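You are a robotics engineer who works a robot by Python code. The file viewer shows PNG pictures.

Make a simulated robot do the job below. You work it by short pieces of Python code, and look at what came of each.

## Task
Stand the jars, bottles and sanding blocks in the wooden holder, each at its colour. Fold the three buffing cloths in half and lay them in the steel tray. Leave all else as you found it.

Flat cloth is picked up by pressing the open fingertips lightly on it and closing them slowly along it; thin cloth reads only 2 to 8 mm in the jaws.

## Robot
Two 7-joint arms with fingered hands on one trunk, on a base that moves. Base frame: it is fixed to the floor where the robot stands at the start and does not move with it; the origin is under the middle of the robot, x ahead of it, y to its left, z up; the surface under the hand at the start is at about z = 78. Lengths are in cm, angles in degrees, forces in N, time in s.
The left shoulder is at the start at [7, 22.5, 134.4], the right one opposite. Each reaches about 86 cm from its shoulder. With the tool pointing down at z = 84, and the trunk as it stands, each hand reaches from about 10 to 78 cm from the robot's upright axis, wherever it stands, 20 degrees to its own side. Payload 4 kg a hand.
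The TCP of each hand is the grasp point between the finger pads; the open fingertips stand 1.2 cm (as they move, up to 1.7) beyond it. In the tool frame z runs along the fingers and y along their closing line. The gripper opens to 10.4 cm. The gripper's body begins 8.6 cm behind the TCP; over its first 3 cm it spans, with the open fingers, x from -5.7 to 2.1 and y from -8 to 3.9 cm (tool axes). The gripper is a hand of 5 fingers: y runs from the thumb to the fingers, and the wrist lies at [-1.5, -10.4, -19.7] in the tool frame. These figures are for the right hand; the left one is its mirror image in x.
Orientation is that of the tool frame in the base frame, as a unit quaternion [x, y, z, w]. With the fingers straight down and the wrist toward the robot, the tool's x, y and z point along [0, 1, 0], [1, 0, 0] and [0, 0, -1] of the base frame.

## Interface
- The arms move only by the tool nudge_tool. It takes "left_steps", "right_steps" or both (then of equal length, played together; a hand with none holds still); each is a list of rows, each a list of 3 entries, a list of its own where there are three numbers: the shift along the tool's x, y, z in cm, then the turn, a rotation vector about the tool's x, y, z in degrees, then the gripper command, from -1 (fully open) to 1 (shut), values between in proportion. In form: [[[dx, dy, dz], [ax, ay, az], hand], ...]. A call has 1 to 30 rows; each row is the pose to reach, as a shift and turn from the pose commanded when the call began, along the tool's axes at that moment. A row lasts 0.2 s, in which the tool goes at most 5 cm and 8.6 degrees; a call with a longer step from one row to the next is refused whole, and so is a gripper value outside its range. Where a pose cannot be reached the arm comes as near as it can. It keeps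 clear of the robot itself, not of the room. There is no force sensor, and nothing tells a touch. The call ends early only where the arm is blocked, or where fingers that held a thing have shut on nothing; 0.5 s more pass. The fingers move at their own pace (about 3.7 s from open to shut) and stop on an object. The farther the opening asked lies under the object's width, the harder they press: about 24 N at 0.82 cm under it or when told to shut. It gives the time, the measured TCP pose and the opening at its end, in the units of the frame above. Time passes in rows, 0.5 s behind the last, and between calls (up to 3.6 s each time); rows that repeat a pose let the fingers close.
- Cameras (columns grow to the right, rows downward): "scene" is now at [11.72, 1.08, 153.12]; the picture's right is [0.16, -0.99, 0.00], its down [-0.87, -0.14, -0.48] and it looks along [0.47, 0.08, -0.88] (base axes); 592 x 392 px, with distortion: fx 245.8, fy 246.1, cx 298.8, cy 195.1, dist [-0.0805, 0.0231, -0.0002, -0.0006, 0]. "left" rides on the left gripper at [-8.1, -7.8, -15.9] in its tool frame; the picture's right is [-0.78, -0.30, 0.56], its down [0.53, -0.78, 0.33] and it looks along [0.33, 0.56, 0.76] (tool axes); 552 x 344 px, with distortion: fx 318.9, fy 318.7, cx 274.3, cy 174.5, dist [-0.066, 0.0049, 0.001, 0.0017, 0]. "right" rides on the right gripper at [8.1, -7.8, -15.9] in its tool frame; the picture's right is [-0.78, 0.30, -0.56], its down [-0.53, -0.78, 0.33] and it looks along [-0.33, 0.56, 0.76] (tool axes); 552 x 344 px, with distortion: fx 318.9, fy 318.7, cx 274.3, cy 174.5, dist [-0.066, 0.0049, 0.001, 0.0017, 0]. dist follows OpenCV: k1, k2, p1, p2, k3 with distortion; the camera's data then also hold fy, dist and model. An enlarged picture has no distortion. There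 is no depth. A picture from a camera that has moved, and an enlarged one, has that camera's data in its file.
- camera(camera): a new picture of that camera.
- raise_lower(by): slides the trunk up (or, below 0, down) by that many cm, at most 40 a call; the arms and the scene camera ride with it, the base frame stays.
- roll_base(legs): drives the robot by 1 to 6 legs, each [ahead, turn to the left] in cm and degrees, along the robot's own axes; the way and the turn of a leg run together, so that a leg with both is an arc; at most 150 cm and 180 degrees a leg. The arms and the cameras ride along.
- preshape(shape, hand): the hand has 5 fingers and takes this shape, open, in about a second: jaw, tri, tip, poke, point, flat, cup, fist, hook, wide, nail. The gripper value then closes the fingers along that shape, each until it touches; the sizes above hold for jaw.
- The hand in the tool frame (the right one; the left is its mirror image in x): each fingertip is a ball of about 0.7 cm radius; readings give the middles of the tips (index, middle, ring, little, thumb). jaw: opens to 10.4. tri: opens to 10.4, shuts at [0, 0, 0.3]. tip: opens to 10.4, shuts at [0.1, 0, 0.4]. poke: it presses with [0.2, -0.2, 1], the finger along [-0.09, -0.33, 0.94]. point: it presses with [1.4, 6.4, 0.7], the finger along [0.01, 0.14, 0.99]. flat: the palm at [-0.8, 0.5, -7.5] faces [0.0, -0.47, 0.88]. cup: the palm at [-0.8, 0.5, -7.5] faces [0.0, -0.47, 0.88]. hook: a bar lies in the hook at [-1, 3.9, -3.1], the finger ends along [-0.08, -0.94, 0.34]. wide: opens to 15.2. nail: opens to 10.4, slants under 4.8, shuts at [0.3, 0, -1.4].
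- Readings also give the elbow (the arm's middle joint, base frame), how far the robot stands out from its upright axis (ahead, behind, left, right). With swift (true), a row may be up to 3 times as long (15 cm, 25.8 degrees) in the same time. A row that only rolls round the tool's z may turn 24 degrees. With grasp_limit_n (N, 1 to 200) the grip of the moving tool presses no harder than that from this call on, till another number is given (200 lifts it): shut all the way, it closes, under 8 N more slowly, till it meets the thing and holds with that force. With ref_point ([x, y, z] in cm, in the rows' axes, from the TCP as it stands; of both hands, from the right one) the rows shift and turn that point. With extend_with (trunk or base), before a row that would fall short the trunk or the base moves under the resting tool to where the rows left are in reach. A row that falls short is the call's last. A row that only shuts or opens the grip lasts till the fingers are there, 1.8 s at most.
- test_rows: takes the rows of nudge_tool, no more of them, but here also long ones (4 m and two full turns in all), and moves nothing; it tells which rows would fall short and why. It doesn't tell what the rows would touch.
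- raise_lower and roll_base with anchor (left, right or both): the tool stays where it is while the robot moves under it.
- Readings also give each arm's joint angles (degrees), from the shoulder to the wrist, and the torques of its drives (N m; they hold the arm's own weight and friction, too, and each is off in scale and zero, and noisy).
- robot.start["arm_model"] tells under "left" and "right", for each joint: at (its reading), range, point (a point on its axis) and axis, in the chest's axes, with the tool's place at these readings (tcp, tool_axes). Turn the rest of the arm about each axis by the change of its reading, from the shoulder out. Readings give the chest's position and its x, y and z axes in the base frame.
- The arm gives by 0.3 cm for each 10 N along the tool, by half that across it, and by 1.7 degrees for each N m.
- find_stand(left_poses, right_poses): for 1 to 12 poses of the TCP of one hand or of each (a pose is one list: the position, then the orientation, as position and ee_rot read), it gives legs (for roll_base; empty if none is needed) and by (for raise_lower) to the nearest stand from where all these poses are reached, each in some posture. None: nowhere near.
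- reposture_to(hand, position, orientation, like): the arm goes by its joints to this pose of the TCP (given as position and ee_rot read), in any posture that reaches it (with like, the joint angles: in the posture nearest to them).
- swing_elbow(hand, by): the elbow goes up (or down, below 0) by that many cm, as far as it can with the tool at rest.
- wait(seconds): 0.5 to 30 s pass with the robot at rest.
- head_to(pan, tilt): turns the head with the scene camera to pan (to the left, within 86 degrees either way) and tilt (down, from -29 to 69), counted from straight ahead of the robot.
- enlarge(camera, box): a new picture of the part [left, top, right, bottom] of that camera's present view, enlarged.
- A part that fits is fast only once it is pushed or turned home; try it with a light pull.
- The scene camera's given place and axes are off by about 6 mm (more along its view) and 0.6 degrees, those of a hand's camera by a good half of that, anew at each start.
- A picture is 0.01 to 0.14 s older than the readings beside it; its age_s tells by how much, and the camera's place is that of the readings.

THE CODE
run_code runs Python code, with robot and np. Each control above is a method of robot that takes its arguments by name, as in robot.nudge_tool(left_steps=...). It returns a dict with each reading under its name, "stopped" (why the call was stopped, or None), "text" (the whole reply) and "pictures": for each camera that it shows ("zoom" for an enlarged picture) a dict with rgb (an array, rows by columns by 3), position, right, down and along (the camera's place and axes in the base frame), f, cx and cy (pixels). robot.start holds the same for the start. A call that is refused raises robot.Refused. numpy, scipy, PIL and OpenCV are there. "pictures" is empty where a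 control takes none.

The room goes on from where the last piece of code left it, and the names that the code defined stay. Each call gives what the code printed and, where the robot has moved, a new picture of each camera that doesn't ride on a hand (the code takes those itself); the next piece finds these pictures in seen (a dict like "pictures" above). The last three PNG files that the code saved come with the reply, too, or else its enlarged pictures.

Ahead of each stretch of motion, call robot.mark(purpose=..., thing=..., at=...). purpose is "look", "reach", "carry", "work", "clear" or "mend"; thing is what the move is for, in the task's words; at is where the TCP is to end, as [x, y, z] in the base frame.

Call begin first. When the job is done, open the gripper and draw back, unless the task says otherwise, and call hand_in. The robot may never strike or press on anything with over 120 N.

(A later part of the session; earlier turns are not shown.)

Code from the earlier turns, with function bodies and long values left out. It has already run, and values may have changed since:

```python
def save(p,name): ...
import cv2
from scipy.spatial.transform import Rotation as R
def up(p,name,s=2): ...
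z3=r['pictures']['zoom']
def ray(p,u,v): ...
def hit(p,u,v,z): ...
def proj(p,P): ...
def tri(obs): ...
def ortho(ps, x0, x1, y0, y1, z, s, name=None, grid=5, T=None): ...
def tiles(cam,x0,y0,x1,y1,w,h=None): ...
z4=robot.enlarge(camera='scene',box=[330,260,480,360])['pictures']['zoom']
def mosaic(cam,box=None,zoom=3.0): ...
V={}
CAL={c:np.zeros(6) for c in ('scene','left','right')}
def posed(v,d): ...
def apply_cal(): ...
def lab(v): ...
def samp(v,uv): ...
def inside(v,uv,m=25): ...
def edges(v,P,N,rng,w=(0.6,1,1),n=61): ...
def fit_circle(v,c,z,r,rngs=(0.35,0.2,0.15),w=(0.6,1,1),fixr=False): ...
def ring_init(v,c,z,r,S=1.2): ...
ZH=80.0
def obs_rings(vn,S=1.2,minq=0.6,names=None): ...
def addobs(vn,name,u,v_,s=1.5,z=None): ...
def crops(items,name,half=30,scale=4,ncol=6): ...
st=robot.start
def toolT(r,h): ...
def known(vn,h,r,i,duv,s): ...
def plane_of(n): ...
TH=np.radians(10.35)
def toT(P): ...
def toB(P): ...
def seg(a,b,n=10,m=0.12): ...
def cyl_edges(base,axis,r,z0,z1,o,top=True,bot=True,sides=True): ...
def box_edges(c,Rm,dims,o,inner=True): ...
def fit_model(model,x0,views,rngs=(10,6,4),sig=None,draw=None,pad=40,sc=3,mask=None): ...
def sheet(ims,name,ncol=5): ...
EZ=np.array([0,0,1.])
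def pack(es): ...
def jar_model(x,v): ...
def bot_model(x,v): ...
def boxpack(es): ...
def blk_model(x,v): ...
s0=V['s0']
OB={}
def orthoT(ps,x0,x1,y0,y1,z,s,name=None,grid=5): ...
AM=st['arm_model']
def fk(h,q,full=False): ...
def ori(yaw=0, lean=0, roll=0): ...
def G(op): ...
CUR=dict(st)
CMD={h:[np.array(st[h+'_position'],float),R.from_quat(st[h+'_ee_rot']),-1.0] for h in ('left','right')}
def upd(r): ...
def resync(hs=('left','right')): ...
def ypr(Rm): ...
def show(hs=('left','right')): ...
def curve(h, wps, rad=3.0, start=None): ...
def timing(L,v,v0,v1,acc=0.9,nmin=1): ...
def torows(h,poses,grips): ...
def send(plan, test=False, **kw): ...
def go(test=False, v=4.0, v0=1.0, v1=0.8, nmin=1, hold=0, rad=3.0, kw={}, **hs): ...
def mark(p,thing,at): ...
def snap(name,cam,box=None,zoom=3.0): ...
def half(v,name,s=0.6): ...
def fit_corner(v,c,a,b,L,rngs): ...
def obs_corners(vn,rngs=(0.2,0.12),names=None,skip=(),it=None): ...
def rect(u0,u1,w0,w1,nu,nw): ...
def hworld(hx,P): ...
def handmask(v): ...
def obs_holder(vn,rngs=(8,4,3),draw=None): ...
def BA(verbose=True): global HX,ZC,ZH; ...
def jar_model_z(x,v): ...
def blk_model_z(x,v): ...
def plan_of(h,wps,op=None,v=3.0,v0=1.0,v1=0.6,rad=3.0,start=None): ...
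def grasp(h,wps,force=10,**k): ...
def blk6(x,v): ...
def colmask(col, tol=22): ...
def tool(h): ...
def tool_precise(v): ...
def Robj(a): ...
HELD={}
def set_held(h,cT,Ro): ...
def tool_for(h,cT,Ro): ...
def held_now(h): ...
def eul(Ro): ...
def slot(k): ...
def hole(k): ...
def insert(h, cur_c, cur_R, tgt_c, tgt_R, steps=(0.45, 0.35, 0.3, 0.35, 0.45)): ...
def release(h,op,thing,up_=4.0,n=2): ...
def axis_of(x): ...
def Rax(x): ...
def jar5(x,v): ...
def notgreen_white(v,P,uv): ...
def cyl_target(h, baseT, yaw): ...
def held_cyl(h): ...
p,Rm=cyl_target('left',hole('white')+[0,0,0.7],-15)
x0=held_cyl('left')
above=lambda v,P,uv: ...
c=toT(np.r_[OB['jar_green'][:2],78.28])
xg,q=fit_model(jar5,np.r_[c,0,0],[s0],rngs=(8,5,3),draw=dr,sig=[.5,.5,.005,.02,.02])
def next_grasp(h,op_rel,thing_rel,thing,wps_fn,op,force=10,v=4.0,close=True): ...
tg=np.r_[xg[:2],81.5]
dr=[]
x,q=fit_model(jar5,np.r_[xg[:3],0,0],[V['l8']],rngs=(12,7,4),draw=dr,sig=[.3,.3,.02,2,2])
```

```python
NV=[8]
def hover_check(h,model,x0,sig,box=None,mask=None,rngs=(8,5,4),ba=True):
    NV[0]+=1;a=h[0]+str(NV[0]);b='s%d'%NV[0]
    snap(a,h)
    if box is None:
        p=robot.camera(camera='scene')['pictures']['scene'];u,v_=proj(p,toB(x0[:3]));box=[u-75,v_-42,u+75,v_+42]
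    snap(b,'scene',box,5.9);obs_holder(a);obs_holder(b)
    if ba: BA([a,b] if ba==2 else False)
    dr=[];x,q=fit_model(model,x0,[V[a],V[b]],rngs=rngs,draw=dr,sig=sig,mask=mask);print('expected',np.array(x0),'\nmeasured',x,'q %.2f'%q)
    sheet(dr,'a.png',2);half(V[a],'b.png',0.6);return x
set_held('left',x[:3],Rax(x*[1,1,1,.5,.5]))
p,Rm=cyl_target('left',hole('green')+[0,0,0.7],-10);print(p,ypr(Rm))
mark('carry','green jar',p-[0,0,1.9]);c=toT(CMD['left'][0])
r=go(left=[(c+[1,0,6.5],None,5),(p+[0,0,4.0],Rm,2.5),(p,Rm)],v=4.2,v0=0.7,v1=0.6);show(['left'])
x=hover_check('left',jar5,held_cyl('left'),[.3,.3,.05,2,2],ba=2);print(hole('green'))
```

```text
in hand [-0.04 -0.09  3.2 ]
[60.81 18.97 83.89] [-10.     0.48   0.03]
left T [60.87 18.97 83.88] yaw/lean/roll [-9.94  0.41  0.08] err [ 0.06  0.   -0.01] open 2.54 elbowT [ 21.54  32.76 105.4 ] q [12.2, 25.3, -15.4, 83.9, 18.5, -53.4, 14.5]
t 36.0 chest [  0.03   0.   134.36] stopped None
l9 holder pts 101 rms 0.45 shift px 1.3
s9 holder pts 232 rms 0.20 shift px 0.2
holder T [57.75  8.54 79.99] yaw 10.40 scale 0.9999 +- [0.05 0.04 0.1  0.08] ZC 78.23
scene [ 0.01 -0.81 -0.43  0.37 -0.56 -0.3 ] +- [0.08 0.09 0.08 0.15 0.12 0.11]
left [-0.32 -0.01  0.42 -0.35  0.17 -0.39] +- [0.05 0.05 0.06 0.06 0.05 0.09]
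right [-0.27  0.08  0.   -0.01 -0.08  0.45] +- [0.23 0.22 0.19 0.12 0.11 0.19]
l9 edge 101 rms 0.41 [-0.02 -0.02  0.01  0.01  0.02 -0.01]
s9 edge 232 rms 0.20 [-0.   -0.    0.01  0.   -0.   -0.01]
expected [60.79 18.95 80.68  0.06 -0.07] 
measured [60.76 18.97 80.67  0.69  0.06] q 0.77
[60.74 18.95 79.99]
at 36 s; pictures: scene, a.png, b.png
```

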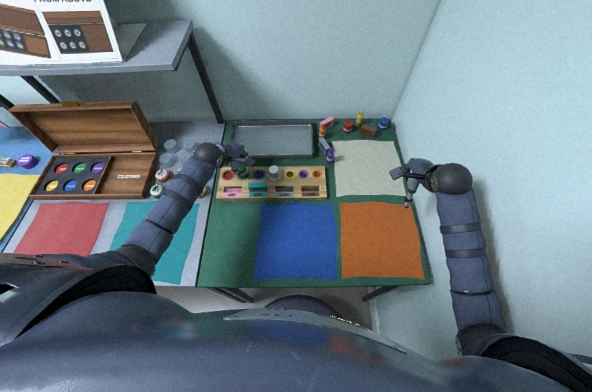

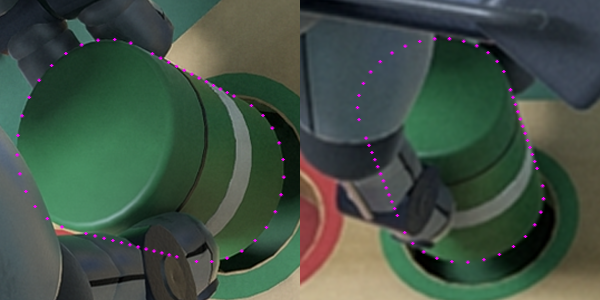

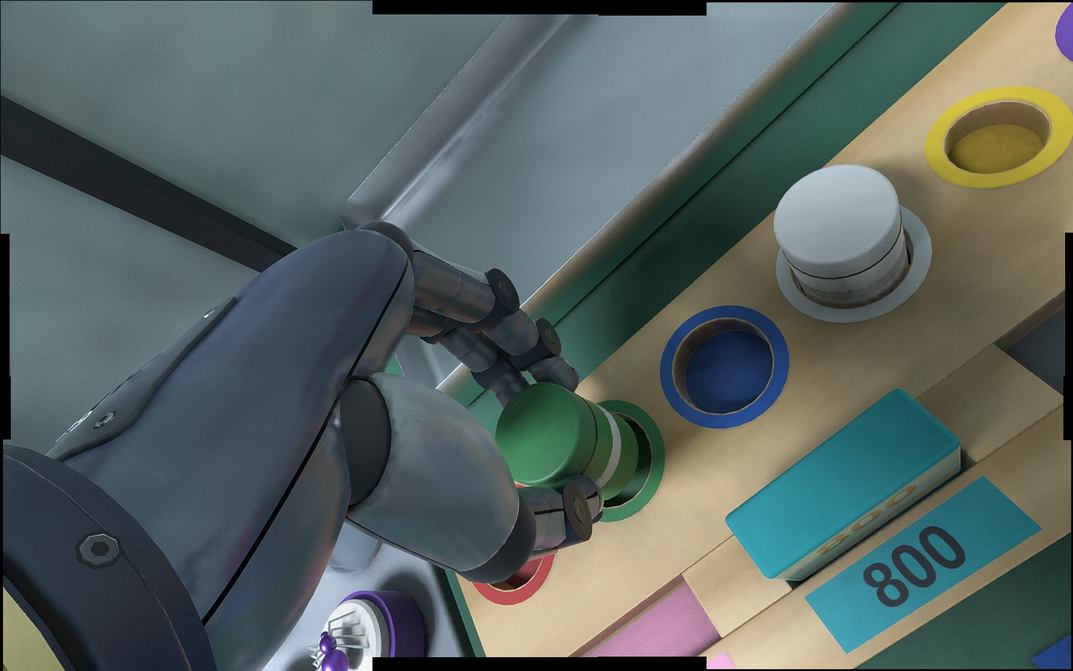

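```python
def seat_check(h,model,x0,sig,mask=above):
    a=mosaic(h,[200,120,480,330] if h=='left' else [72,120,352,330]);V['ta']=a
    p=robot.camera(camera='scene')['pictures']['scene'];u,v_=proj(p,toB(x0[:3]));V['tb']=mosaic('scene',[u-50,v_-33,u+50,v_+33],5.9);apply_cal()
    dr=[];x,q=fit_model(model,x0,[V['ta'],V['tb']],rngs=(8,5,4),draw=dr,sig=sig,mask=mask);print('seat expected',np.array(x0),'\nmeasured',x,'q %.2f'%q)
    sheet(dr,'a.png',2);half(a,'b.png',0.8);return x
r=insert('left',x[:3],R.identity(),hole('green')+[0,0,-1.12],R.identity())
seat_check('left',jar5,np.r_[hole('green')+[0,0,-1.12],0,0],[.3,.3,.3,2,2])
# where is the base, seen from the green jar picture
v=V['l8']
for u,w in [(1789,300),(1789,600),(1789,900),(1789,1110),(1540,950)]:
    print((u,w),[hit(v,u,w,z).round(1) for z in (0,25,60,74,78)])
```

```text
left T [60.84 18.93 82.07] yaw/lean/roll [-9.86  0.32 -0.  ] err [ 0.04 -0.01 -0.01] open 2.54 elbowT [ 21.45  32.27 105.2 ] q [12.3, 24.3, -15.9, 80.6, 18.0, -50.4, 14.0]
t 37.6 chest [  0.03   0.   134.36] stopped None
seat expected [60.74 18.95 78.87  0.    0.  ] 
measured [60.91 18.96 78.72 -0.13  0.46] q 0.74
(1789, 300) [array([ 50.5, -28.2,   0. ]), array([ 41.1, -16. ,  25. ]), array([28. ,  1.1, 60. ]), array([22.7,  7.9, 74. ]), array([21.2,  9.8, 78. ])]
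(1789, 600) [array([ 30.3, -10.2,   0. ]), array([26.1, -2.6, 25. ]), array([20.2,  8. , 60. ]), array([17.8, 12.3, 74. ]), array([17.1, 13.5, 78. ])]
(1789, 900) [array([13.1,  5.2,  0. ]), array([13.3,  8.8, 25. ]), array([13.5, 13.9, 60. ]), array([13.6, 16. , 74. ]), array([13.7, 16.6, 78. ])]
(1789, 1110) [array([ 2.5, 14.6,  0. ]), array([ 5.4, 15.9, 25. ]), array([ 9.4, 17.6, 60. ]), array([11.1, 18.3, 74. ]), array([11.5, 18.5, 78. ])]
(1540, 950) [array([17.3, 21.1,  0. ]), array([16.4, 20.7, 25. ]), array([15.2, 20.1, 60. ]), array([14.7, 19.8, 74. ]), array([14.5, 19.8, 78. ])]
at 38 s; pictures: scene, a.png, b.png
```

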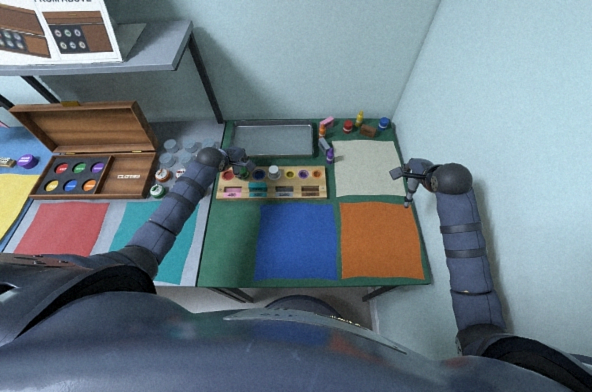

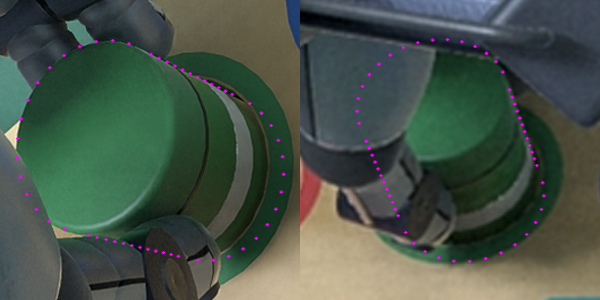

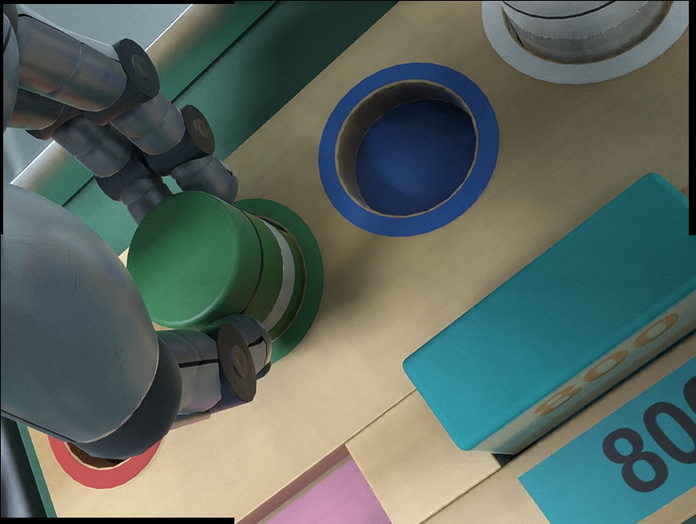

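```python
QS=np.array([[24.8,16.7,-15.7,97.1,12.5,-80.6,17.3],[-14.5,44.8,-7.2,113.0,59.6,-55.1,-33.4],[-12.2,40.2,-12.9,100.4,60.7,-48.0,-43.5],[3.3,13.5,-13.2,95.7,-1.1,-61.5,25.6],[3.3,12.7,-13.1,92.1,-2.4,-58.4,26.5],[-22.6,30.8,-1.8,107.5,20.3,-45.6,12.5],[16.6,13.5,-19.9,81.3,9.4,-56.4,14.6],[16.5,13.0,-20.2,77.9,9.0,-53.2,14.4],[-51.2,26.6,-3.3,122.7,0.4,-32.9,22.7],[12.2,25.3,-15.4,83.9,18.5,-53.4,14.5],[12.3,24.3,-15.9,80.6,18.0,-50.4,14.0]])
def fkJ(h,q):
    m=AM[h];Rm=np.eye(3);t=np.zeros(3);pts=[];axs=[]
    for i in range(7):
        a=np.array(m['axis'][i]);a/=np.linalg.norm(a);p=np.array(m['point'][i]);pts.append(Rm@p+t);axs.append(Rm@a)
        Ri=cv2.Rodrigues(a*np.radians(q[i]-m['at'][i]))[0];t=t+Rm@(p-Ri@p);Rm=Rm@Ri
    P=Rm@np.array(m['tcp'])+t;A=Rm@np.array(m['tool_axes']).T;pts=np.array(pts);axs=np.array(axs)
    return P,A,pts,np.vstack([np.cross(axs,P-pts).T,axs.T*30])
def ik_step(h,q,P,A,W=np.ones(7),it=4,lam=0.5):
    q=q.copy();rg=np.array(AM[h]['range'])
    for _ in range(it):
        p,a,_,J=fkJ(h,q);e=np.r_[P-p,30*cv2.Rodrigues(A@a.T)[0].ravel()];Jw=J*W
        dq=np.degrees(W*(Jw.T@np.linalg.solve(Jw@Jw.T+lam**2*np.eye(6),e)));dq*=min(1,8/np.abs(dq).max()) if np.abs(dq).max()>0 else 1
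        q=np.clip(q+dq,rg[:,0],rg[:,1])
    return q
def swivel(h,q):
    _,_,pts,_=fkJ(h,q);s,e,w=pts[1],pts[3],pts[5];u=(w-s)/np.linalg.norm(w-s);d=-EZ+u*u[2];d/=np.linalg.norm(d);o=np.cross(u,d)*(1 if h=='left' else -1);return np.degrees(np.arctan2((e-s)@o,(e-s)@d))
def sim_line(h,q,P1,A1,n=20,**k):
    P0,A0,_,_=fkJ(h,q);rv=R.from_matrix(A1@A0.T).as_rotvec()
    for u in np.linspace(0,1,n+1)[1:]: q=ik_step(h,q,P0+(P1-P0)*u,R.from_rotvec(rv*u).as_matrix()@A0,it=2,**k)
    return ik_step(h,q,P1,A1,**k)
for i in range(1,len(QS)):
    P,A,_,_=fkJ('left',QS[i]);q=sim_line('left',QS[i-1],P,A);print(i,'sw real %.1f sim %.1f'%(swivel('left',QS[i]),swivel('left',q)),q-QS[i])
print(swivel('left',QS[0]),swivel('right',np.array(st['right_joint angles'])))
# shelf on the left
for nm,(u,w) in {'shelf front right':(478/2,178/2),'shelf back right':(528/2,66/2)}.items():
    print(nm,[toT(hit(z3,u,w,z)).round(1) for z in (110,115,120,125,130)])
print('lid corner',[toT(hit(z3,382/2,279/2,z)).round(1) for z in (90,95,100,105)], 'box corner',toT(hit(z3,445/2,415/2,83)))
```

```text
1 sw real 60.9 sim 60.9 [ 0.    0.03 -0.02  0.    0.01  0.02  0.02]
2 sw real 60.2 sim 59.6 [-0.12 -0.4   0.44 -0.   -0.15 -0.38 -0.29]
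3 sw real 18.9 sim 5.8 [ -1.41  -9.3    9.33  -0.    -3.01   0.45 -11.36]
4 sw real 18.3 sim 18.4 [ 0.02  0.08 -0.08 -0.    0.02 -0.    0.1 ]
5 sw real 51.0 sim 55.4 [ 0.23  3.39 -2.82 -0.   -0.96  1.22  4.79]
6 sw real 22.6 sim 19.9 [-0.56 -1.61  2.21 -0.   -0.82 -0.28 -2.14]
7 sw real 22.6 sim 22.6 [ 0.  0. -0. -0.  0.  0.  0.]
8 sw real 75.4 sim 76.2 [ 0.05  0.68 -0.44 -0.   -0.77  0.    1.33]
9 sw real 35.5 sim 35.7 [ 0.03  0.1  -0.14  0.    0.04  0.04  0.13]
10 sw real 35.1 sim 35.2 [ 0.01  0.02 -0.03 -0.    0.01  0.01  0.03]
22.962749436000077 23.049963498800842
shelf front right [array([ 81.1,  35.6, 110. ]), array([ 73.1,  31.3, 115. ]), array([ 65. ,  27.1, 120. ]), array([ 57. ,  22.8, 125. ]), array([ 48.9,  18.6, 130. ])]
shelf back right [array([105.4,  34.7, 110. ]), array([ 94.5,  30.6, 115. ]), array([ 83.7,  26.4, 120. ]), array([ 72.8,  22.3, 125. ]), array([ 62. ,  18.1, 130. ])]
lid corner [array([89. , 60.9, 90. ]), array([82.9, 56. , 95. ]), array([ 76.8,  51.1, 100. ]), array([ 70.6,  46.2, 105. ])] box corner [69.06 50.08 83.  ]
at 38 s; pictures: none, as the robot has not moved
```

```python
def oriB(yaw,lean=0,roll=0): return R.from_rotvec([0,0,-TH])*ori(yaw,lean,roll)
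def test_pose(h,poses):
    r=robot.test_rows(**{h+'_steps':torows(h,poses,[CMD[h][2]]*len(poses))});return r['text'].split('\n')[0]
for z in (100,90,80,70,62):
    Q=oriB(90)
    poses=[(np.array([45,-10,90.]),oriB(45)),(np.array([40,8,z*1.]),Q)]+[(np.array([x_,8,z*1.]),Q) for x_ in np.arange(34,9,-1.)]
    print(z,test_pose('right',poses)[:420])
```

```text
100 right hand would fall short: row 21, 22, 23, 24, 25, 26, 27 (row 21: the arm would meet the robot's body; short by 0.9 cm and 0.0 degrees; the last pose is in reach with the trunk moved by 10.0 cm; with extend_with the robot looks for a place from which the rows are in reach)
90 every row is in reach
80 every row is in reach
70 every row is in reach
62 right hand would fall short: row 2, 3 (row 2: the arm would meet the robot's body; short by 2.9 cm and 4.0 degrees; another posture of the arm reaches the last pose; with extend_with the robot looks for a place from which the rows are in reach)
at 38 s; pictures: scene
```

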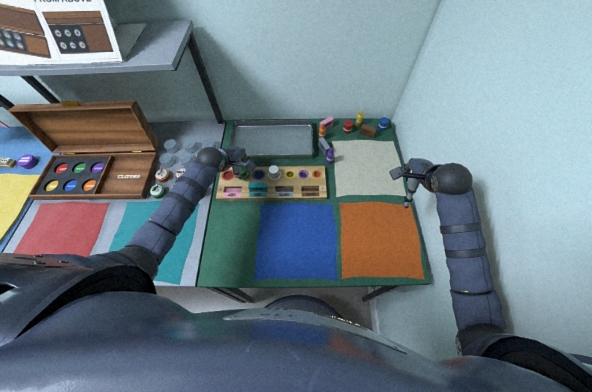

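```python
for z,y in ((95,8),(90,8),(80,8),(70,8),(80,0),(70,0),(66,0)):
    Q=oriB(90)
    poses=[(np.array([45,-10,90.]),oriB(45)),(np.array([30,y,z*1.]),Q)]+[(np.array([x_,y,z*1.]),Q) for x_ in np.arange(20,-7,-1.)]
    t=test_pose('right',poses);print(z,y,t[:30],t[t.find('('):][:120])
```

```text
95 8 right hand would fall short: r (row 7: the arm would meet the robot's body; short by 0.4 cm and 0.0 degrees; no clear posture reaches the last pose fro
90 8 right hand would fall short: r (row 27: the arm would meet the robot's body; short by 1.0 cm and 0.0 degrees; no clear posture reaches the last pose fr
80 8 right hand would fall short: r (row 26: the arm would meet the robot's body; short by 0.6 cm and 0.0 degrees; no clear posture reaches the last pose fr
70 8 right hand would fall short: r (row 27: the arm would meet the robot's body; short by 1.0 cm and 0.0 degrees; no clear posture reaches the last pose fr
80 0 right hand would fall short: r (row 27: the arm would meet the robot's body; short by 0.9 cm and 0.0 degrees; no clear posture reaches the last pose fr
70 0 right hand would fall short: r (row 27: the arm would meet the robot's body; short by 0.9 cm and 0.0 degrees; no clear posture reaches the last pose fr
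66 0 right hand would fall short: r (row 27: the arm would meet the robot's body; short by 0.9 cm and 0.0 degrees; no clear posture reaches the last pose fr
at 38 s; pictures: scene
```

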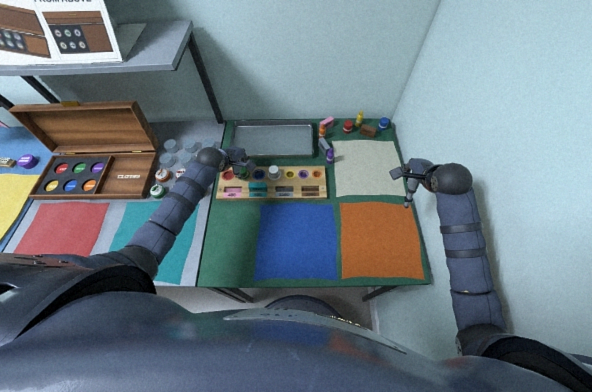

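```python
v=V['l8'];s=1/0.7
print('left leg foot',[toT(hit(v,u*s,w*s,0)).round(1) for u,w in [(979,664),(992,683),(966,697)]])
for zb in (20,25,30):
    P=np.array([hit(v,u*s,w*s,zb) for u,w in [(1078,650),(1100,560),(1150,490),(1230,432),(1090,760)]]);print(zb,'base radius',np.linalg.norm(P[:,:2],axis=1))
def calz(z):
    Rm=np.stack([z['right'],z['down'],z['along']],1);U,_,Vt=np.linalg.svd(Rm);v=dict(z);v.update(R0=U@Vt,pos0=np.array(z['position'],float));p,Rm=posed(v,CAL['scene']);v.update(position=p,right=Rm[:,0],down=Rm[:,1],along=Rm[:,2]);return v
z4c=calz(z4)
print('right leg foot',[toT(hit(z4c,u/2,w/2,0)).round(1) for u,w in [(252,276),(256,310)]])
print('skirting foot',[toT(hit(z4c,u/2,w/2,0)).round(1) for u,w in [(290,200),(331,520)]])
for zz in (6,8,10): print('skirting top',zz,[toT(hit(z4c,u/2,w/2,zz)).round(1) for u,w in [(345,300),(371,550),(356,300),(387,555)]])
# corner of the room from scene and right views
for zz in (78,):
    A=[toT(hit(s0,u,w,zz)) for u,w in [(1172,120),(1218,5)]];B=[toT(hit(V['r0'],u,w,zz)) for u,w in [(985,158),(1105,28)]]
    d1=(A[1]-A[0])[:2];d2=(B[1]-B[0])[:2];t=np.linalg.solve(np.c_[d1,-d2],(B[0]-A[0])[:2]);print('room corner',A[0][:2]+t[0]*d1,A,B)
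print('table corners',[toT(hit(s0,u,v_,78.15)).round(1) for u,v_ in [(76,1052),(1396,1043),(1155,114)]])
dr=[]
def bot5(x,v): return pack(cyl_edges(toB(x[:3]),axis_of(x),1.2,0.1,4.9,v['position'],top=False)+cyl_edges(toB(x[:3]),axis_of(x),0.66,5.9,6.9,v['position'],top=False,bot=False))
POS={}
for n,vs in [('jar_red',['s0','l1']),('jar_blue',['s0','r0'])]:
    POS[n],q=fit_model(jar5,np.r_[toT(np.r_[OB[n][:2],78.27]),0,0],[V[k] for k in vs],draw=dr,sig=[.5,.5,.01,.02,.02]);print(n,POS[n],q)
for n,vs in [('bot_purple',['s0','l0','l1']),('bot_orange',['s0','l0','l1']),('bot_yellow',['s0'])]:
    POS[n],q=fit_model(bot5,np.r_[toT(np.r_[OB[n][:2],78.25]),0,0],[V[k] for k in vs],draw=dr,sig=[.5,.5,.01,.02,.02]);print(n,POS[n],q)
for n,vs in [('blk_grey',['s0','l0','l1']),('blk_pink',['s0','l0']),('blk_brown',['s0','r0'])]:
    POS[n],q=fit_model(blk6,np.r_[toT(np.r_[OB[n][:2],80.13]),OB[n][2]-10.35,0,0],[V[k] for k in vs],draw=dr,sig=[.5,.5,.01,5,.02,.02]);print(n,POS[n],q)
sheet(dr,'a.png',6)
```

```text
left leg foot [array([27.2, 25.8,  0. ]), array([24.8, 26.3,  0. ]), array([25.4, 29.8,  0. ])]
20 base radius [26.64 26.72 26.83 27.08 26.88]
25 base radius [26.45 26.4  26.27 26.16 26.64]
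30 base radius [26.26 26.1  25.75 25.31 26.41]
right leg foot [array([ 26.9, -37.4,   0. ]), array([ 24.4, -37.4,   0. ])]
skirting foot [array([ 32.7, -41.3,   0. ]), array([  9.6, -41.2,   0. ])]
skirting top 6 [array([ 24.6, -43. ,   6. ]), array([  7.8, -42.3,   6. ]), array([ 24.6, -43.9,   6. ]), array([  7.5, -43.4,   6. ])]
skirting top 8 [array([ 24.4, -42.4,   8. ]), array([  7.9, -41.7,   8. ]), array([ 24.4, -43.3,   8. ]), array([  7.5, -42.8,   8. ])]
skirting top 10 [array([ 24.2, -41.9,  10. ]), array([  7.9, -41.2,  10. ]), array([ 24.2, -42.7,  10. ]), array([  7.6, -42.2,  10. ])]
room corner [ 91.58 -42.35] [array([ 89.58, -41.38,  78.  ]), array([102.25, -47.52,  78.  ])] [array([ 88.1 , -41.02,  78.  ]), array([109.01, -49.01,  78.  ])]
table corners [array([22.8, 29.4, 78.2]), array([ 22.7, -40.3,  78.2]), array([ 90.1, -40.1,  78.2])]
jar_red [ 83.04 -20.88  78.27  -0.     0.  ] 0.9469026548672567
jar_blue [ 84.73 -35.79  78.27   0.     0.  ] 0.911504424778761
bot_purple [ 67.38 -12.6   78.25   0.     0.  ] 0.774869109947644
bot_orange [ 79.21 -10.29  78.25  -0.     0.  ] 0.7771428571428571
bot_yellow [ 86.37 -25.89  78.25  -0.     0.  ] 1.0
blk_grey [ 73.17 -10.79  80.13  25.26  -0.    -0.01] 0.8533834586466166
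blk_pink [ 84.95 -12.4   80.12 126.37   0.     0.  ] 0.8895348837209303
blk_brown [ 81.31 -28.98  79.87  63.62   0.    -0.  ] 0.9649122807017544
at 38 s; pictures: a.png
```

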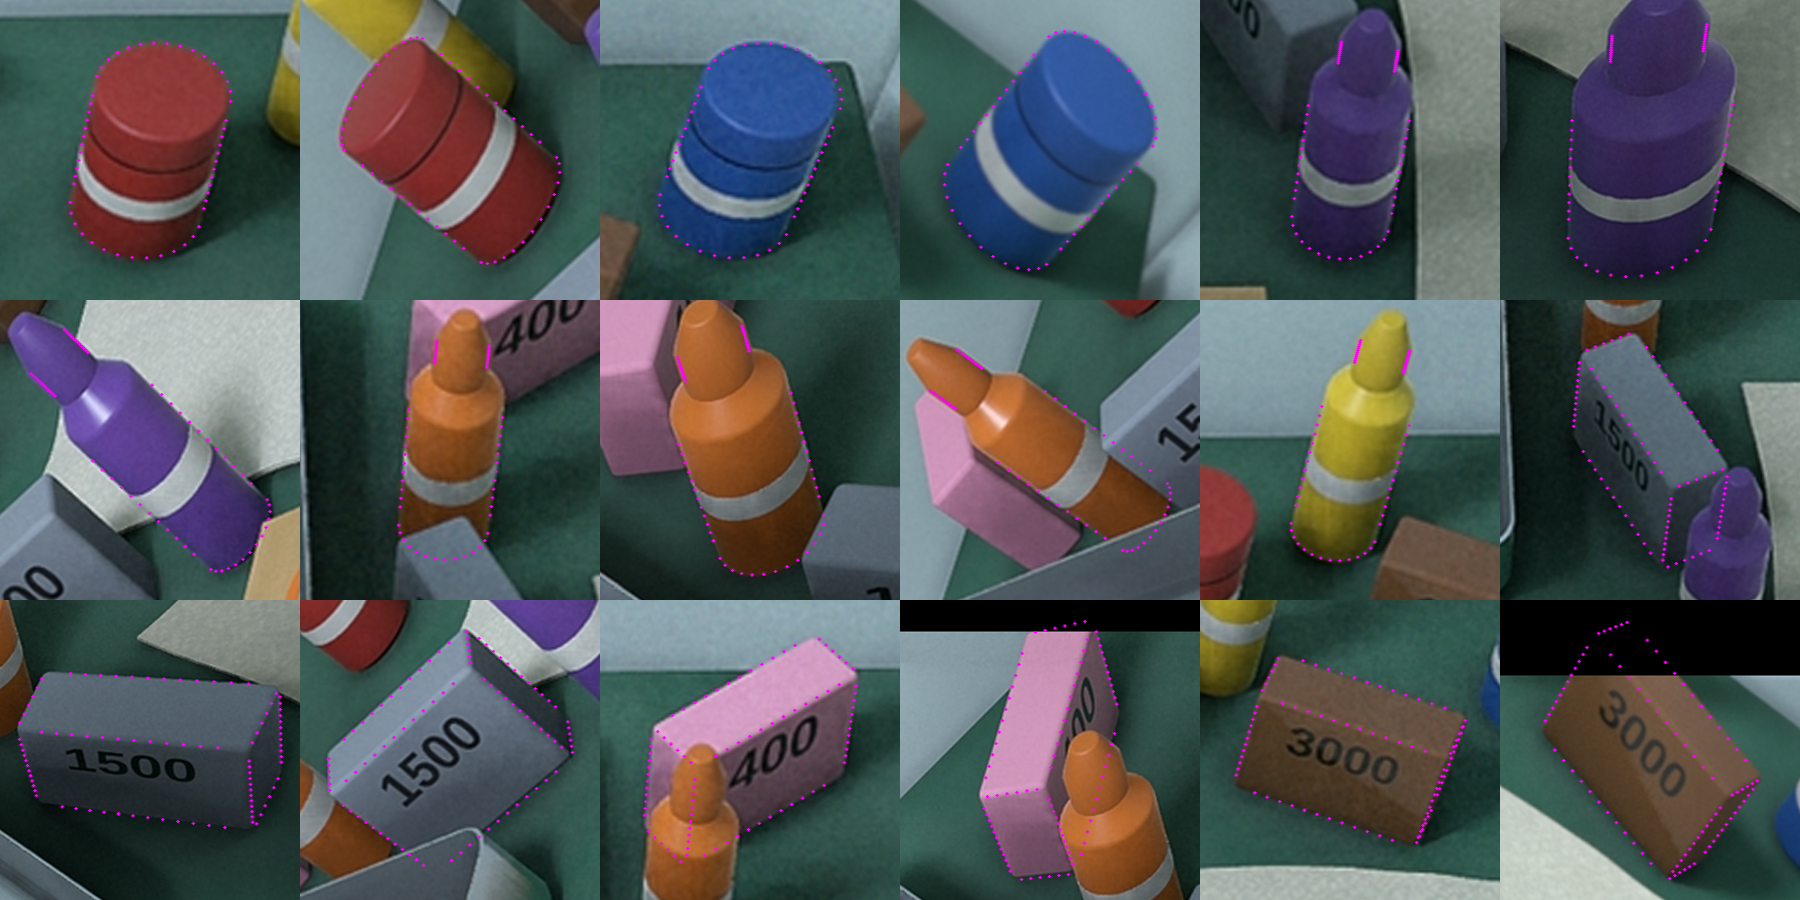

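```python
rd=V['l2']['read'];p,Rm=np.array(rd['left_position']),R.from_quat(rd['left_ee_rot'])
for nm,a,b in [('pip',(680,402),(352,393)),('dip',(738,466),(345,415)),('mcp',(520,318),(332,345))]:
    X,e=tri([(V['l2'],a[0]/.8,a[1]/.8),(V['s2'],*b)]);print(nm,Rm.inv().apply(X-p),e)
def hand_spheres(h,op,shape='tri'):
    yt=op/2+0.7;S=[]
    def cap(a,b,r1,r2,n=3):
        for t in np.linspace(0,1,n): S.append(np.r_[np.array(a)*(1-t)+np.array(b)*t,r1*(1-t)+r2*t])
    fing=[(1.3,0.9),(-0.7,-0.9)] if shape=='tri' else [(1.3,0.6),(-0.7,-1.1),(-2.7,-2.8),(-4.6,-4.3)]
    for xm,xt in fing:
        dz=-1.6 if xm<-4 else 0
        m=(xm,2.9,-7.6);pp=((xm+xt)/2,2.7+0.42*yt,-3.6+dz*.6);d=(xt,1.55+0.72*yt,-1.3+dz);t=(xt,yt,0.4+dz);cap(m,pp,1.15,.95);cap(pp,d,.95,.85);cap(d,t,.85,.7)
    if shape=='tri':
        cap((-2.7,2.7,-7.7),(-2.6,0.8,-4.1),1.1,.95);cap((-4.7,2.0,-8.1),(-4.2,0.3,-4.7),1.1,.95);cap((-2.6,0.8,-4.1),(-2.5,-0.9,-5),.9,.8);cap((-4.2,0.3,-4.7),(-3.7,-1,-5.5),.9,.8)
    cap((0,-yt,.35),(0,-1.9-0.68*yt,-1.6),.75,1.0);cap((0,-1.9-0.68*yt,-1.6),(0,-3.6-0.25*yt,-4.6),1.0,1.3);cap((0,-3.6-0.25*yt,-4.6),(0,-3.2,-9),1.4,2.0)
    for x_ in (0.8,-1.7,-4.2): cap((x_,1.8,-8.4),(x_*0.7-0.5,-4,-11.8),1.6,1.8,4)
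    cap((-1.5,-6,-13.9),(-1.5,-10.4,-19.7),4.0,5.0);cap((8.6,-8.6,-17.0),(8.6,-8.6,-17.1),2.9,2.9,1);cap((7,-9,-18),(1,-9,-18),1,1)
    S=np.array(S)
    if h=='left': S[:,0]*=-1
    return S
OBST={}
def set_cyl(n,c,kind,z0=78.2):
    OBST[n]=[('cyl',c[0],c[1],1.7,z0+4.3)] if kind=='jar' else [('cyl',c[0],c[1],1.2,z0+5.2),('cyl',c[0],c[1],0.7,z0+8.1)]
def set_blk(n,c,an,z0=78.15): OBST[n]=[('box',c[0],c[1],an,3,1,z0+4)]
for n,x_ in POS.items():
    set_blk(n,x_,x_[3]) if n.startswith('blk') else set_cyl(n,x_,n[:3])
set_blk('blk_teal',slot('teal'),90,78.75);set_cyl('jar_white',hole('white'),'jar',78.75);set_cyl('jar_green',hole('green'),'jar',78.75)
OBST['holder']=[('box',57.75,8.54,0,6.5,19,80.0)]
OBST['tray']=[('box',68.7,9.6,0,.15,16,81.3),('box',86.5,9.6,0,.15,16,81.3),('box',77.6,-6.3,0,9,.15,81.3),('box',77.6,25.5,0,9,.15,81.3)]
def sdist(o,P):
    if o[0]=='cyl': d=np.c_[np.linalg.norm(P[:,:2]-o[1:3],axis=1)-o[3],P[:,2]-o[4]]
    else:
        a=np.radians(o[3]);q=P[:,:2]-o[1:3];d=np.c_[np.abs(q@[np.cos(a),np.sin(a)])-o[4],np.abs(q@[-np.sin(a),np.cos(a)])-o[5],P[:,2]-o[6]]
    return np.linalg.norm(np.maximum(d,0),axis=1)+np.minimum(d.max(1),0)
def clear(PT,r,skip=()):
    out={n:min((sdist(o,PT)-r).min() for o in os_) for n,os_ in OBST.items() if n not in skip}
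    out['rwall']=(PT[:,1]+42.3-r).min();out['bwall']=(91.6-PT[:,0]-r).min()
    d=np.c_[69-PT[:,0],29.5-PT[:,1],np.abs(PT[:,2]-115.5)-3];out['shelf']=(np.linalg.norm(np.maximum(d,0),axis=1)-r).min()
    return out
def hand_clear(h,pT,Rm,op,skip=(),shape='tri'):
    S=hand_spheres(h,op,shape);return clear(toT(Rm.apply(S[:,:3]))+pT,S[:,3],skip)
def worst(d,n=3): return ' '.join('%s %.1f'%(k,v) for k,v in sorted(d.items(),key=lambda kv:kv[1])[:n])
def scan(n,z,op,yaws,gone=(),lean=0,roll=0):
    print(n,'lean',lean,'roll',roll)
    for yw in yaws: print('   ',yw,worst(hand_clear('right',np.r_[POS[n][:2],z],ori(yw,lean,roll),op,skip=(n,)+tuple(gone))))
scan('bot_purple',82.6,4.0,(-70,-55,-40))
scan('blk_grey',81.3,3.8,(-64.7,),('bot_purple',))
scan('blk_pink',81.3,3.8,(36.4,),('bot_purple','blk_grey'))
scan('bot_orange',82.6,4.0,(-70,-60,-50,0),('bot_purple','blk_grey'))
g=('bot_purple','blk_grey','blk_pink','bot_orange')
scan('jar_red',81.5,5,(-20,0,15,30,45),g)
scan('blk_brown',81.3,3.8,(-26.4,),g+('jar_red',));scan('blk_brown',81.3,3.8,(-26.4,),g+('jar_red','bot_yellow'))
scan('bot_yellow',82.6,4.0,(-60,-45,-20,0,20,45,60),g+('jar_red',));scan('bot_yellow',82.6,4.0,(-45,-20,0,20,45),g+('jar_red',),lean=8)
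for rl in (0,-12,-20): scan('jar_blue',81.5,5,(-60,-40,-20,0,20),g+('jar_red','bot_yellow','blk_brown'),roll=rl)
```

```text
pip [-1.96  2.87 -3.67] [0.03, 0.03]
dip [-1.78  2.02 -1.43] [0.04, 0.04]
mcp [-1.44  3.13 -8.09] [0.09, 0.09]
bot_purple lean 0 roll 0
    -70 blk_grey 1.8 holder 2.4 tray 3.5
    -55 blk_grey 1.1 holder 2.0 tray 4.2
    -40 blk_grey 0.4 holder 1.8 tray 4.8
blk_grey lean 0 roll 0
    -64.7 tray 0.8 bot_orange 2.8 blk_pink 6.7
blk_pink lean 0 roll 0
    36.4 bwall 1.1 tray 2.6 bot_orange 2.9
bot_orange lean 0 roll 0
    -70 tray 0.9 blk_pink 1.6 bwall 4.3
    -60 tray 1.0 blk_pink 1.1 jar_red 5.3
    -50 blk_pink 0.6 tray 1.3 jar_red 5.3
    0 blk_pink 0.0 tray 2.4 jar_red 6.4
jar_red lean 0 roll 0
    -20 bot_yellow 0.8 blk_brown 3.2 bwall 3.4
    0 bot_yellow 1.2 blk_brown 3.3 bwall 3.6
    15 bot_yellow 0.6 bwall 3.5 blk_brown 3.6
    30 bot_yellow 0.2 blk_brown 2.8 bwall 3.3
    45 bot_yellow 0.6 blk_brown 1.8 bwall 2.7
blk_brown lean 0 roll 0
    -26.4 bot_yellow 2.0 jar_blue 2.0 bwall 5.5
blk_brown lean 0 roll 0
    -26.4 jar_blue 2.0 bwall 5.5 rwall 7.1
bot_yellow lean 0 roll 0
    -60 bwall -0.8 blk_brown 2.8 jar_blue 4.6
    -45 bwall 0.8 blk_brown 2.1 jar_blue 5.2
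    -20 bwall 0.3 blk_brown 1.0 jar_blue 5.4
    0 blk_brown 0.1 bwall 0.4 jar_blue 5.5
    20 blk_brown -0.4 bwall 0.4 jar_blue 6.1
    45 bwall -0.6 blk_brown 0.5 rwall 3.0
    60 bwall -0.9 blk_brown 1.2 rwall 1.7
bot_yellow lean 8 roll 0
    -45 bwall 1.2 blk_brown 2.1 jar_blue 5.4
    -20 bwall 0.8 blk_brown 0.9 jar_blue 5.5
    0 blk_brown -0.0 bwall 1.0 jar_blue 5.4
    20 blk_brown -0.4 bwall 0.9 rwall 5.5
    45 bwall 0.2 blk_brown 0.4 rwall 1.1
jar_blue lean 0 roll 0
    -60 bwall 0.8 rwall 1.3 tray 21.7
    -40 rwall 0.5 bwall 2.1 tray 21.4
    -20 rwall 0.3 bwall 1.7 tray 22.2
    0 rwall 0.0 bwall 1.9 tray 24.0
    20 rwall -3.5 bwall 1.8 holder 26.1
jar_blue lean 0 roll -12
    -60 bwall -2.1 rwall 2.0 tray 19.4
    -40 bwall 1.6 rwall 1.9 tray 18.1
    -20 bwall 1.5 rwall 2.0 tray 18.5
    0 bwall 1.9 rwall 2.4 tray 20.1
    20 rwall 0.4 bwall 2.1 holder 22.1
jar_blue lean 0 roll -20
    -60 bwall -3.8 rwall 2.1 tray 17.9
    -40 bwall 1.0 rwall 2.9 tray 15.8
    -20 bwall 1.3 rwall 3.2 tray 15.9
    0 bwall 1.9 rwall 3.2 tray 17.4
    20 bwall 2.3 rwall 3.0 holder 19.5
at 38 s; pictures: none, as the robot has not moved
```

```python
def chest_of(X0,Y0,hd,z): return toB([X0,Y0,z]),R.from_rotvec([0,0,TH+np.radians(hd)])
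def chest_now(): return np.array(CUR['chest position'],float),R.from_matrix(np.array(CUR['chest axes']).T)
def arm_clear(h,q,ch):
    _,_,pts,_=fkJ(h,q);W=toT(ch[1].apply(pts)+ch[0]);s,e,w=W[1],W[3],W[5];t=np.linspace(0,1,6)[:,None]
    P=np.vstack([s+(e-s)*t,e+(w-e)*t]);r=np.r_[np.linspace(7,6.4,6),np.linspace(6.4,5,6)];d=clear(P,r);d['table']=(P[:,2]-r-78.3).min();return d,e,np.linalg.norm(w-s)
def sim_poses(h,q,ch,poses,op=4,skip=(),shape='tri',hand=True):
    D={};dm=0;em=0
    for p,Q in poses:
        P=ch[1].inv().apply(p-ch[0]);A=(ch[1].inv()*Q).as_matrix();q=ik_step(h,q,P,A,it=4);em=max(em,np.linalg.norm(fkJ(h,q)[0]-P))
        d,e,dd=arm_clear(h,q,ch);dm=max(dm,dd);d={'arm:'+k:v for k,v in d.items()}
        if hand: d.update(hand_clear(h,toT(p),Q,op,skip,shape))
        for k,v in d.items(): D[k]=min(D.get(k,99),v)
    return q,D,e,dm,em
def sim_wps(h,q,ch,wps,label='',**k):
    P,A,_,_=fkJ(h,q);s=[ch[1].apply(P)+ch[0],ch[1]*R.from_matrix(A)];at,L=curve(h,wps,start=s)
    q,D,e,dm,em=sim_poses(h,q,ch,[at(u) for u in np.linspace(0,1,int(L/2)+3)],**k)
    print('%-14s'%label,'elbow',e.round(0),'sw %.0f reach %.1f err %.1f'%(swivel(h,q),dm,em),'q',q.round(0),'|',worst({k:v for k,v in D.items() if k[:4]=='arm:'},2),'|',worst({k:v for k,v in D.items() if k[:4]!='arm:'},2));return q
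import copy
keep=copy.deepcopy(OBST)
ch0=chest_now();ch1=chest_of(12.5,-1.1,0,122.4)
def before(pT,Q,ch0=ch0,ch1=ch1):
    return toT(ch0[1].apply(ch1[1].inv().apply(toB(pT)-ch1[0]))+ch0[0]),ch0[1]*ch1[1].inv()*Q
q=np.array(CUR['right_joint angles']);pre=before(np.r_[POS['bot_purple'][:2],90],ori(-60));print(pre[0],ypr(pre[1]))
q=sim_wps('right',q,ch0,[pre],'to pre')
SEQ=[('bot_purple',82.6,-60,0,hole('purple'),-30),('blk_grey',81.3,-64.7,0,slot('grey'),0),('bot_orange',82.6,-60,0,hole('orange'),-20),('blk_pink',81.3,36.4,0,slot('pink'),0),('jar_red',81.5,0,0,hole('red'),30),('blk_brown',81.3,-26.4,0,slot('brown'),0),('bot_yellow',82.6,-15,0,hole('yellow'),35),('jar_blue',81.5,-10,-15,hole('blue'),20)]
c=None
for n,z,yw,rl,dst,yw2 in SEQ:
    P=np.r_[POS[n][:2],z];Q=ori(yw,0,rl);Q2=ori(yw2,0,rl);D=np.r_[dst[:2],z+0.6]
    q=sim_wps('right',q,ch1,([(np.r_[c[:2],91],None)] if c is not None else [])+[(np.r_[P[:2],90],Q),(P,Q)],'get '+n,skip=(n,pn if c is not None else n))
    q=sim_wps('right',q,ch1,[(np.r_[P[:2],92.5],None),(np.r_[D[:2],92],Q2),(D,Q2)],'put '+n,skip=(n,));c=D;pn=n
    set_blk(n,dst,90,78.75) if n.startswith('blk') else set_cyl(n,dst,n[:3],78.75)
OBST.clear();OBST.update(keep)
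q=np.array(CUR['left_joint angles']);pk=before([44,42,88],ori(-10));print(pk[0],ypr(pk[1]));c=toT(CMD['left'][0])
q=sim_wps('left',q,ch0,[(c+[0,0,6],None),pk],'left park',skip=('jar_green',));print(arm_clear('left',q,ch1))
```

```text
[ 51.95 -21.17 101.95] [-70.35  -0.    -0.01]
to pre         elbow [ 20. -18. 107.] sw -2 reach 47.4 err 0.0 q [  27.  -14.  -20.   92.  -43. -111.   64.] | arm:rwall 1.6 arm:table 18.1 | rwall 4.3 holder 21.7
get bot_purple elbow [ 33. -16.  93.] sw -4 reach 49.9 err 0.0 q [  22.  -13.  -20.   85.  -41. -101.   72.] | arm:table 8.8 arm:rwall 11.7 | blk_grey 1.3 holder 2.1
put bot_purple elbow [ 28. -16.  91.] sw -1 reach 49.9 err 0.0 q [ 12. -11. -36.  99. -35. -98.  57.] | arm:table 6.6 arm:rwall 11.7 | blk_grey 1.3 holder 2.1
get blk_grey   elbow [ 39. -14.  97.] sw -4 reach 56.7 err 0.0 q [ 34. -17. -16.  63. -41. -96.  81.] | arm:table 6.6 arm:bot_purple 8.2 | tray 0.7 holder 2.1
put blk_grey   elbow [ 25. -19.  90.] sw 1 reach 56.7 err 0.0 q [  7.  -6. -47. 106. -25. -89.  42.] | arm:table 5.4 arm:bot_purple 8.2 | tray 0.7 holder 0.8
get bot_orange elbow [ 44. -14. 102.] sw -1 reach 60.8 err 0.0 q [ 47. -17. -14.  44. -38. -88.  81.] | arm:table 5.4 arm:bot_purple 10.3 | holder 0.8 tray 1.0
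put bot_orange elbow [ 26. -20.  90.] sw 1 reach 60.8 err 0.0 q [  9.  -4. -31. 108. -27. -93.  44.] | arm:table 5.5 arm:bot_purple 10.3 | tray 1.0 blk_pink 1.1
get blk_pink   elbow [ 47. -24. 104.] sw 14 reach 61.9 err 0.0 q [ 52.   1. -16.  38.  33. -57. -34.] | arm:table 5.5 arm:bwall 9.2 | bwall 1.1 holder 2.1
put blk_pink   elbow [35. -9. 97.] sw 21 reach 61.9 err 5.1 q [ 29. -23. -68.  70. -16. -89.  69.] | arm:bwall 9.2 arm:rwall 11.0 | jar_green 0.8 holder 0.8
get jar_red    elbow [ 43. -32. 101.] sw 38 reach 57.2 err 2.5 q [ 45.  17. -36.  61.  21. -59.  24.] | arm:rwall 2.7 arm:table 12.3 | jar_green 0.2 holder 0.3
put jar_red    elbow [ 40. -10. 100.] sw 31 reach 57.2 err 0.0 q [ 40. -21. -66.  62.   5. -68.  41.] | arm:rwall 2.5 arm:blk_teal 13.8 | holder 1.0 blk_pink 1.0
get blk_brown  elbow [ 41. -34. 100.] sw 38 reach 56.9 err 0.0 q [ 41.  20. -32.  65.   8. -69.  48.] | arm:rwall 0.7 arm:blk_teal 13.8 | holder 1.0 blk_pink 1.0
put blk_brown  elbow [ 31. -33.  93.] sw 33 reach 56.1 err 0.0 q [ 19.  20. -57. 118.  -5. -92.  59.] | arm:rwall -0.1 arm:table 8.1 | bot_purple 0.6 holder 0.8
get bot_yellow elbow [ 46. -31. 103.] sw 38 reach 59.9 err 0.0 q [ 51.  15. -35.  49.  15. -59.  35.] | arm:rwall 1.1 arm:table 8.1 | bwall 0.3 bot_purple 0.6
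put bot_yellow elbow [ 37. -30.  95.] sw 37 reach 59.9 err 0.0 q [ 30.  15. -54. 103.  19. -74.  24.] | arm:rwall 1.9 arm:table 10.4 | bwall 0.3 jar_white 1.3
get jar_blue   elbow [ 44. -35. 104.] sw 46 reach 60.0 err 0.0 q [ 51.  22. -39.  49.  13. -58.  25.] | arm:rwall -2.0 arm:table 10.4 | jar_white 1.3 bot_purple 1.3
put jar_blue   elbow [ 40. -16.  98.] sw 36 reach 60.0 err 0.0 q [ 39. -10. -71.  79.  -4. -87.  46.] | arm:rwall -1.3 arm:bwall 11.5 | blk_teal 0.6 holder 0.8
[38.75 36.74 99.95] [-20.35  -0.01  -0.01]
left park      elbow [ -1.  48. 120.] sw 75 reach 51.4 err 0.0 q [-52.  46.  42. 128.  63. -55.  -7.] | arm:blk_teal 15.2 arm:jar_green 15.7 | holder 1.0 blk_teal 2.9
({'jar_red': np.float64(77.64055976315939), 'jar_blue': np.float64(86.96482210047886), 'bot_purple': np.float64(61.356499748617935), 'bot_orange': np.float64(69.04123888408762), 'bot_yellow': np.float64(81.88172928501231), 'blk_grey': np.float64(65.3668667662629), 'blk_pink': np.float64(73.20985019977532), 'blk_brown': np.float64(80.92269741194002), 'blk_teal': np.float64(38.24651832938257), 'jar_white': np.float64(45.80846792170251), 'jar_green': np.float64(38.528746728742625), 'holder': np.float64(32.17899092412394), 'tray': np.float64(42.76719500294081), 'rwall': np.float64(56.7), 'bwall': np.float64(52.63125329282788), 'shelf': np.float64(30.354857573856087), 'table': np.float64(22.891625490750585)}, array([  2.91,  45.88, 107.59]), np.float64(31.558081520271855))
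at 38 s; pictures: none, as the robot has not moved
```

```python
def run_sim(ch1,q,SEQ):
    keep=copy.deepcopy(OBST);c=None
    for n,z,yw,rl,dst,yw2 in SEQ:
        P=np.r_[POS[n][:2],z];Q=ori(yw,0,rl);Q2=ori(yw2,0,rl);D=np.r_[dst[:2],z+0.6]
        q=sim_wps('right',q,ch1,([(np.r_[c[:2],91],None)] if c is not None else [])+[(np.r_[P[:2],90],Q),(P,Q)],'get '+n,skip=(n,pn if c is not None else n))
        q=sim_wps('right',q,ch1,[(np.r_[P[:2],92.5],None),(np.r_[D[:2],92],Q2),(D,Q2)],'put '+n,skip=(n,));c=D;pn=n
        set_blk(n,dst,90,78.75) if n.startswith('blk') else set_cyl(n,dst,n[:3],78.75)
    OBST.clear();OBST.update(keep);return q
ch1=chest_of(7.5,0.6,20,124.4)
q=np.array(CUR['right_joint angles']);pre=before(np.r_[POS['bot_purple'][:2],90],ori(-60),ch0,ch1);print(pre[0],ypr(pre[1]))
# base first, arm rides along, then the hand moves
chm=chest_of(7.5,0.6,20,134.4);P,A,_,_=fkJ('right',q);print('hand after base move',toT(chm[1].apply(P)+chm[0]))
q=sim_wps('right',q,chm,[(np.r_[POS['bot_purple'][:2],100],ori(-60))],'to pre')
run_sim(ch1,q,SEQ);
```

```text
[ 45.03 -41.64  99.95] [-90.35   0.    -0.01]
hand after base move [64.47 -2.97 93.05]
to pre         elbow [ 36. -14. 105.] sw 3 reach 44.0 err 0.0 q [  22.    2.   -1.  101.  -37. -111.   63.] | arm:rwall 10.5 arm:table 18.0 | bot_purple 9.1 tray 10.7
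get bot_purple elbow [ 33. -15.  94.] sw 2 reach 47.0 err 0.0 q [  17.    1.   -1.   93.  -36. -101.   71.] | arm:table 8.8 arm:holder 12.6 | blk_grey 1.3 holder 2.1
put bot_purple elbow [ 28. -16.  92.] sw 4 reach 47.0 err 0.0 q [  8.   1. -16. 107. -31. -97.  57.] | arm:table 7.2 arm:holder 12.6 | blk_grey 1.3 holder 2.1
get blk_grey   elbow [ 38. -12.  96.] sw 0 reach 53.7 err 0.0 q [ 29.   0.   0.  73. -37. -96.  78.] | arm:table 7.2 arm:bot_purple 7.9 | tray 0.7 holder 2.1
put blk_grey   elbow [ 25. -19.  91.] sw 6 reach 53.7 err 0.0 q [  1.   5. -26. 114. -22. -86.  43.] | arm:table 6.8 arm:bot_purple 7.9 | tray 0.7 holder 0.8
get bot_orange elbow [ 43. -12. 100.] sw 2 reach 57.8 err 0.0 q [ 39.   2.   0.  58. -34. -89.  76.] | arm:table 6.8 arm:bot_purple 9.3 | holder 0.8 tray 1.0
put bot_orange elbow [ 26. -20.  92.] sw 8 reach 57.8 err 0.0 q [  2.   7.  -9. 114. -21. -90.  46.] | arm:table 7.0 arm:bot_purple 9.3 | tray 1.0 blk_pink 1.1
get blk_pink   elbow [ 47. -23. 103.] sw 20 reach 60.4 err 0.0 q [ 42.  23.  -2.  46.  39. -59. -36.] | arm:table 7.0 arm:bwall 9.2 | bwall 1.1 holder 2.1
put blk_pink   elbow [30. -6. 95.] sw 2 reach 60.4 err 0.0 q [ 19. -13. -39.  84. -30. -87.  57.] | arm:bwall 9.2 arm:table 10.0 | jar_green 0.8 holder 0.8
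get jar_red    elbow [ 42. -26.  99.] sw 22 reach 56.0 err 0.0 q [ 29.  25.   3.  65.  15. -61.   8.] | arm:rwall 9.6 arm:table 9.9 | jar_green 0.8 holder 0.8
put jar_red    elbow [35. -7. 96.] sw 11 reach 56.0 err 0.0 q [ 28.  -7. -35.  77.  -7. -71.  28.] | arm:rwall 9.4 arm:table 11.6 | holder 1.0 blk_pink 1.0
get blk_brown  elbow [ 40. -27.  98.] sw 21 reach 55.3 err 0.0 q [ 25.  25.   9.  68.  -0. -66.  32.] | arm:rwall 8.4 arm:table 10.8 | holder 1.0 blk_pink 1.0
put blk_brown  elbow [ 22. -26.  92.] sw 16 reach 55.3 err 0.0 q [ -8.  14. -16. 123. -12. -83.  39.] | arm:table 7.5 arm:rwall 8.1 | bot_purple 0.6 holder 0.8
get bot_yellow elbow [ 45. -25. 102.] sw 20 reach 58.8 err 0.0 q [ 37.  26.   3.  54.   7. -59.  20.] | arm:table 7.5 arm:rwall 9.1 | bwall 0.3 bot_purple 0.6
put bot_yellow elbow [ 31. -24.  93.] sw 22 reach 58.8 err 0.0 q [  8.  17. -16. 110.  15. -75.   7.] | arm:table 8.5 arm:rwall 9.3 | bwall 0.3 jar_white 1.3
get jar_blue   elbow [ 44. -29. 103.] sw 29 reach 59.5 err 0.0 q [ 34.  33.   1.  51.   5. -56.  11.] | arm:rwall 5.0 arm:table 8.5 | jar_white 1.3 bot_purple 1.3
put jar_blue   elbow [ 35. -13.  94.] sw 17 reach 59.5 err 0.0 q [ 22.   1. -39.  91. -18. -85.  32.] | arm:rwall 5.1 arm:table 9.7 | blk_teal 0.6 holder 0.8
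at 38 s; pictures: none, as the robot has not moved
```

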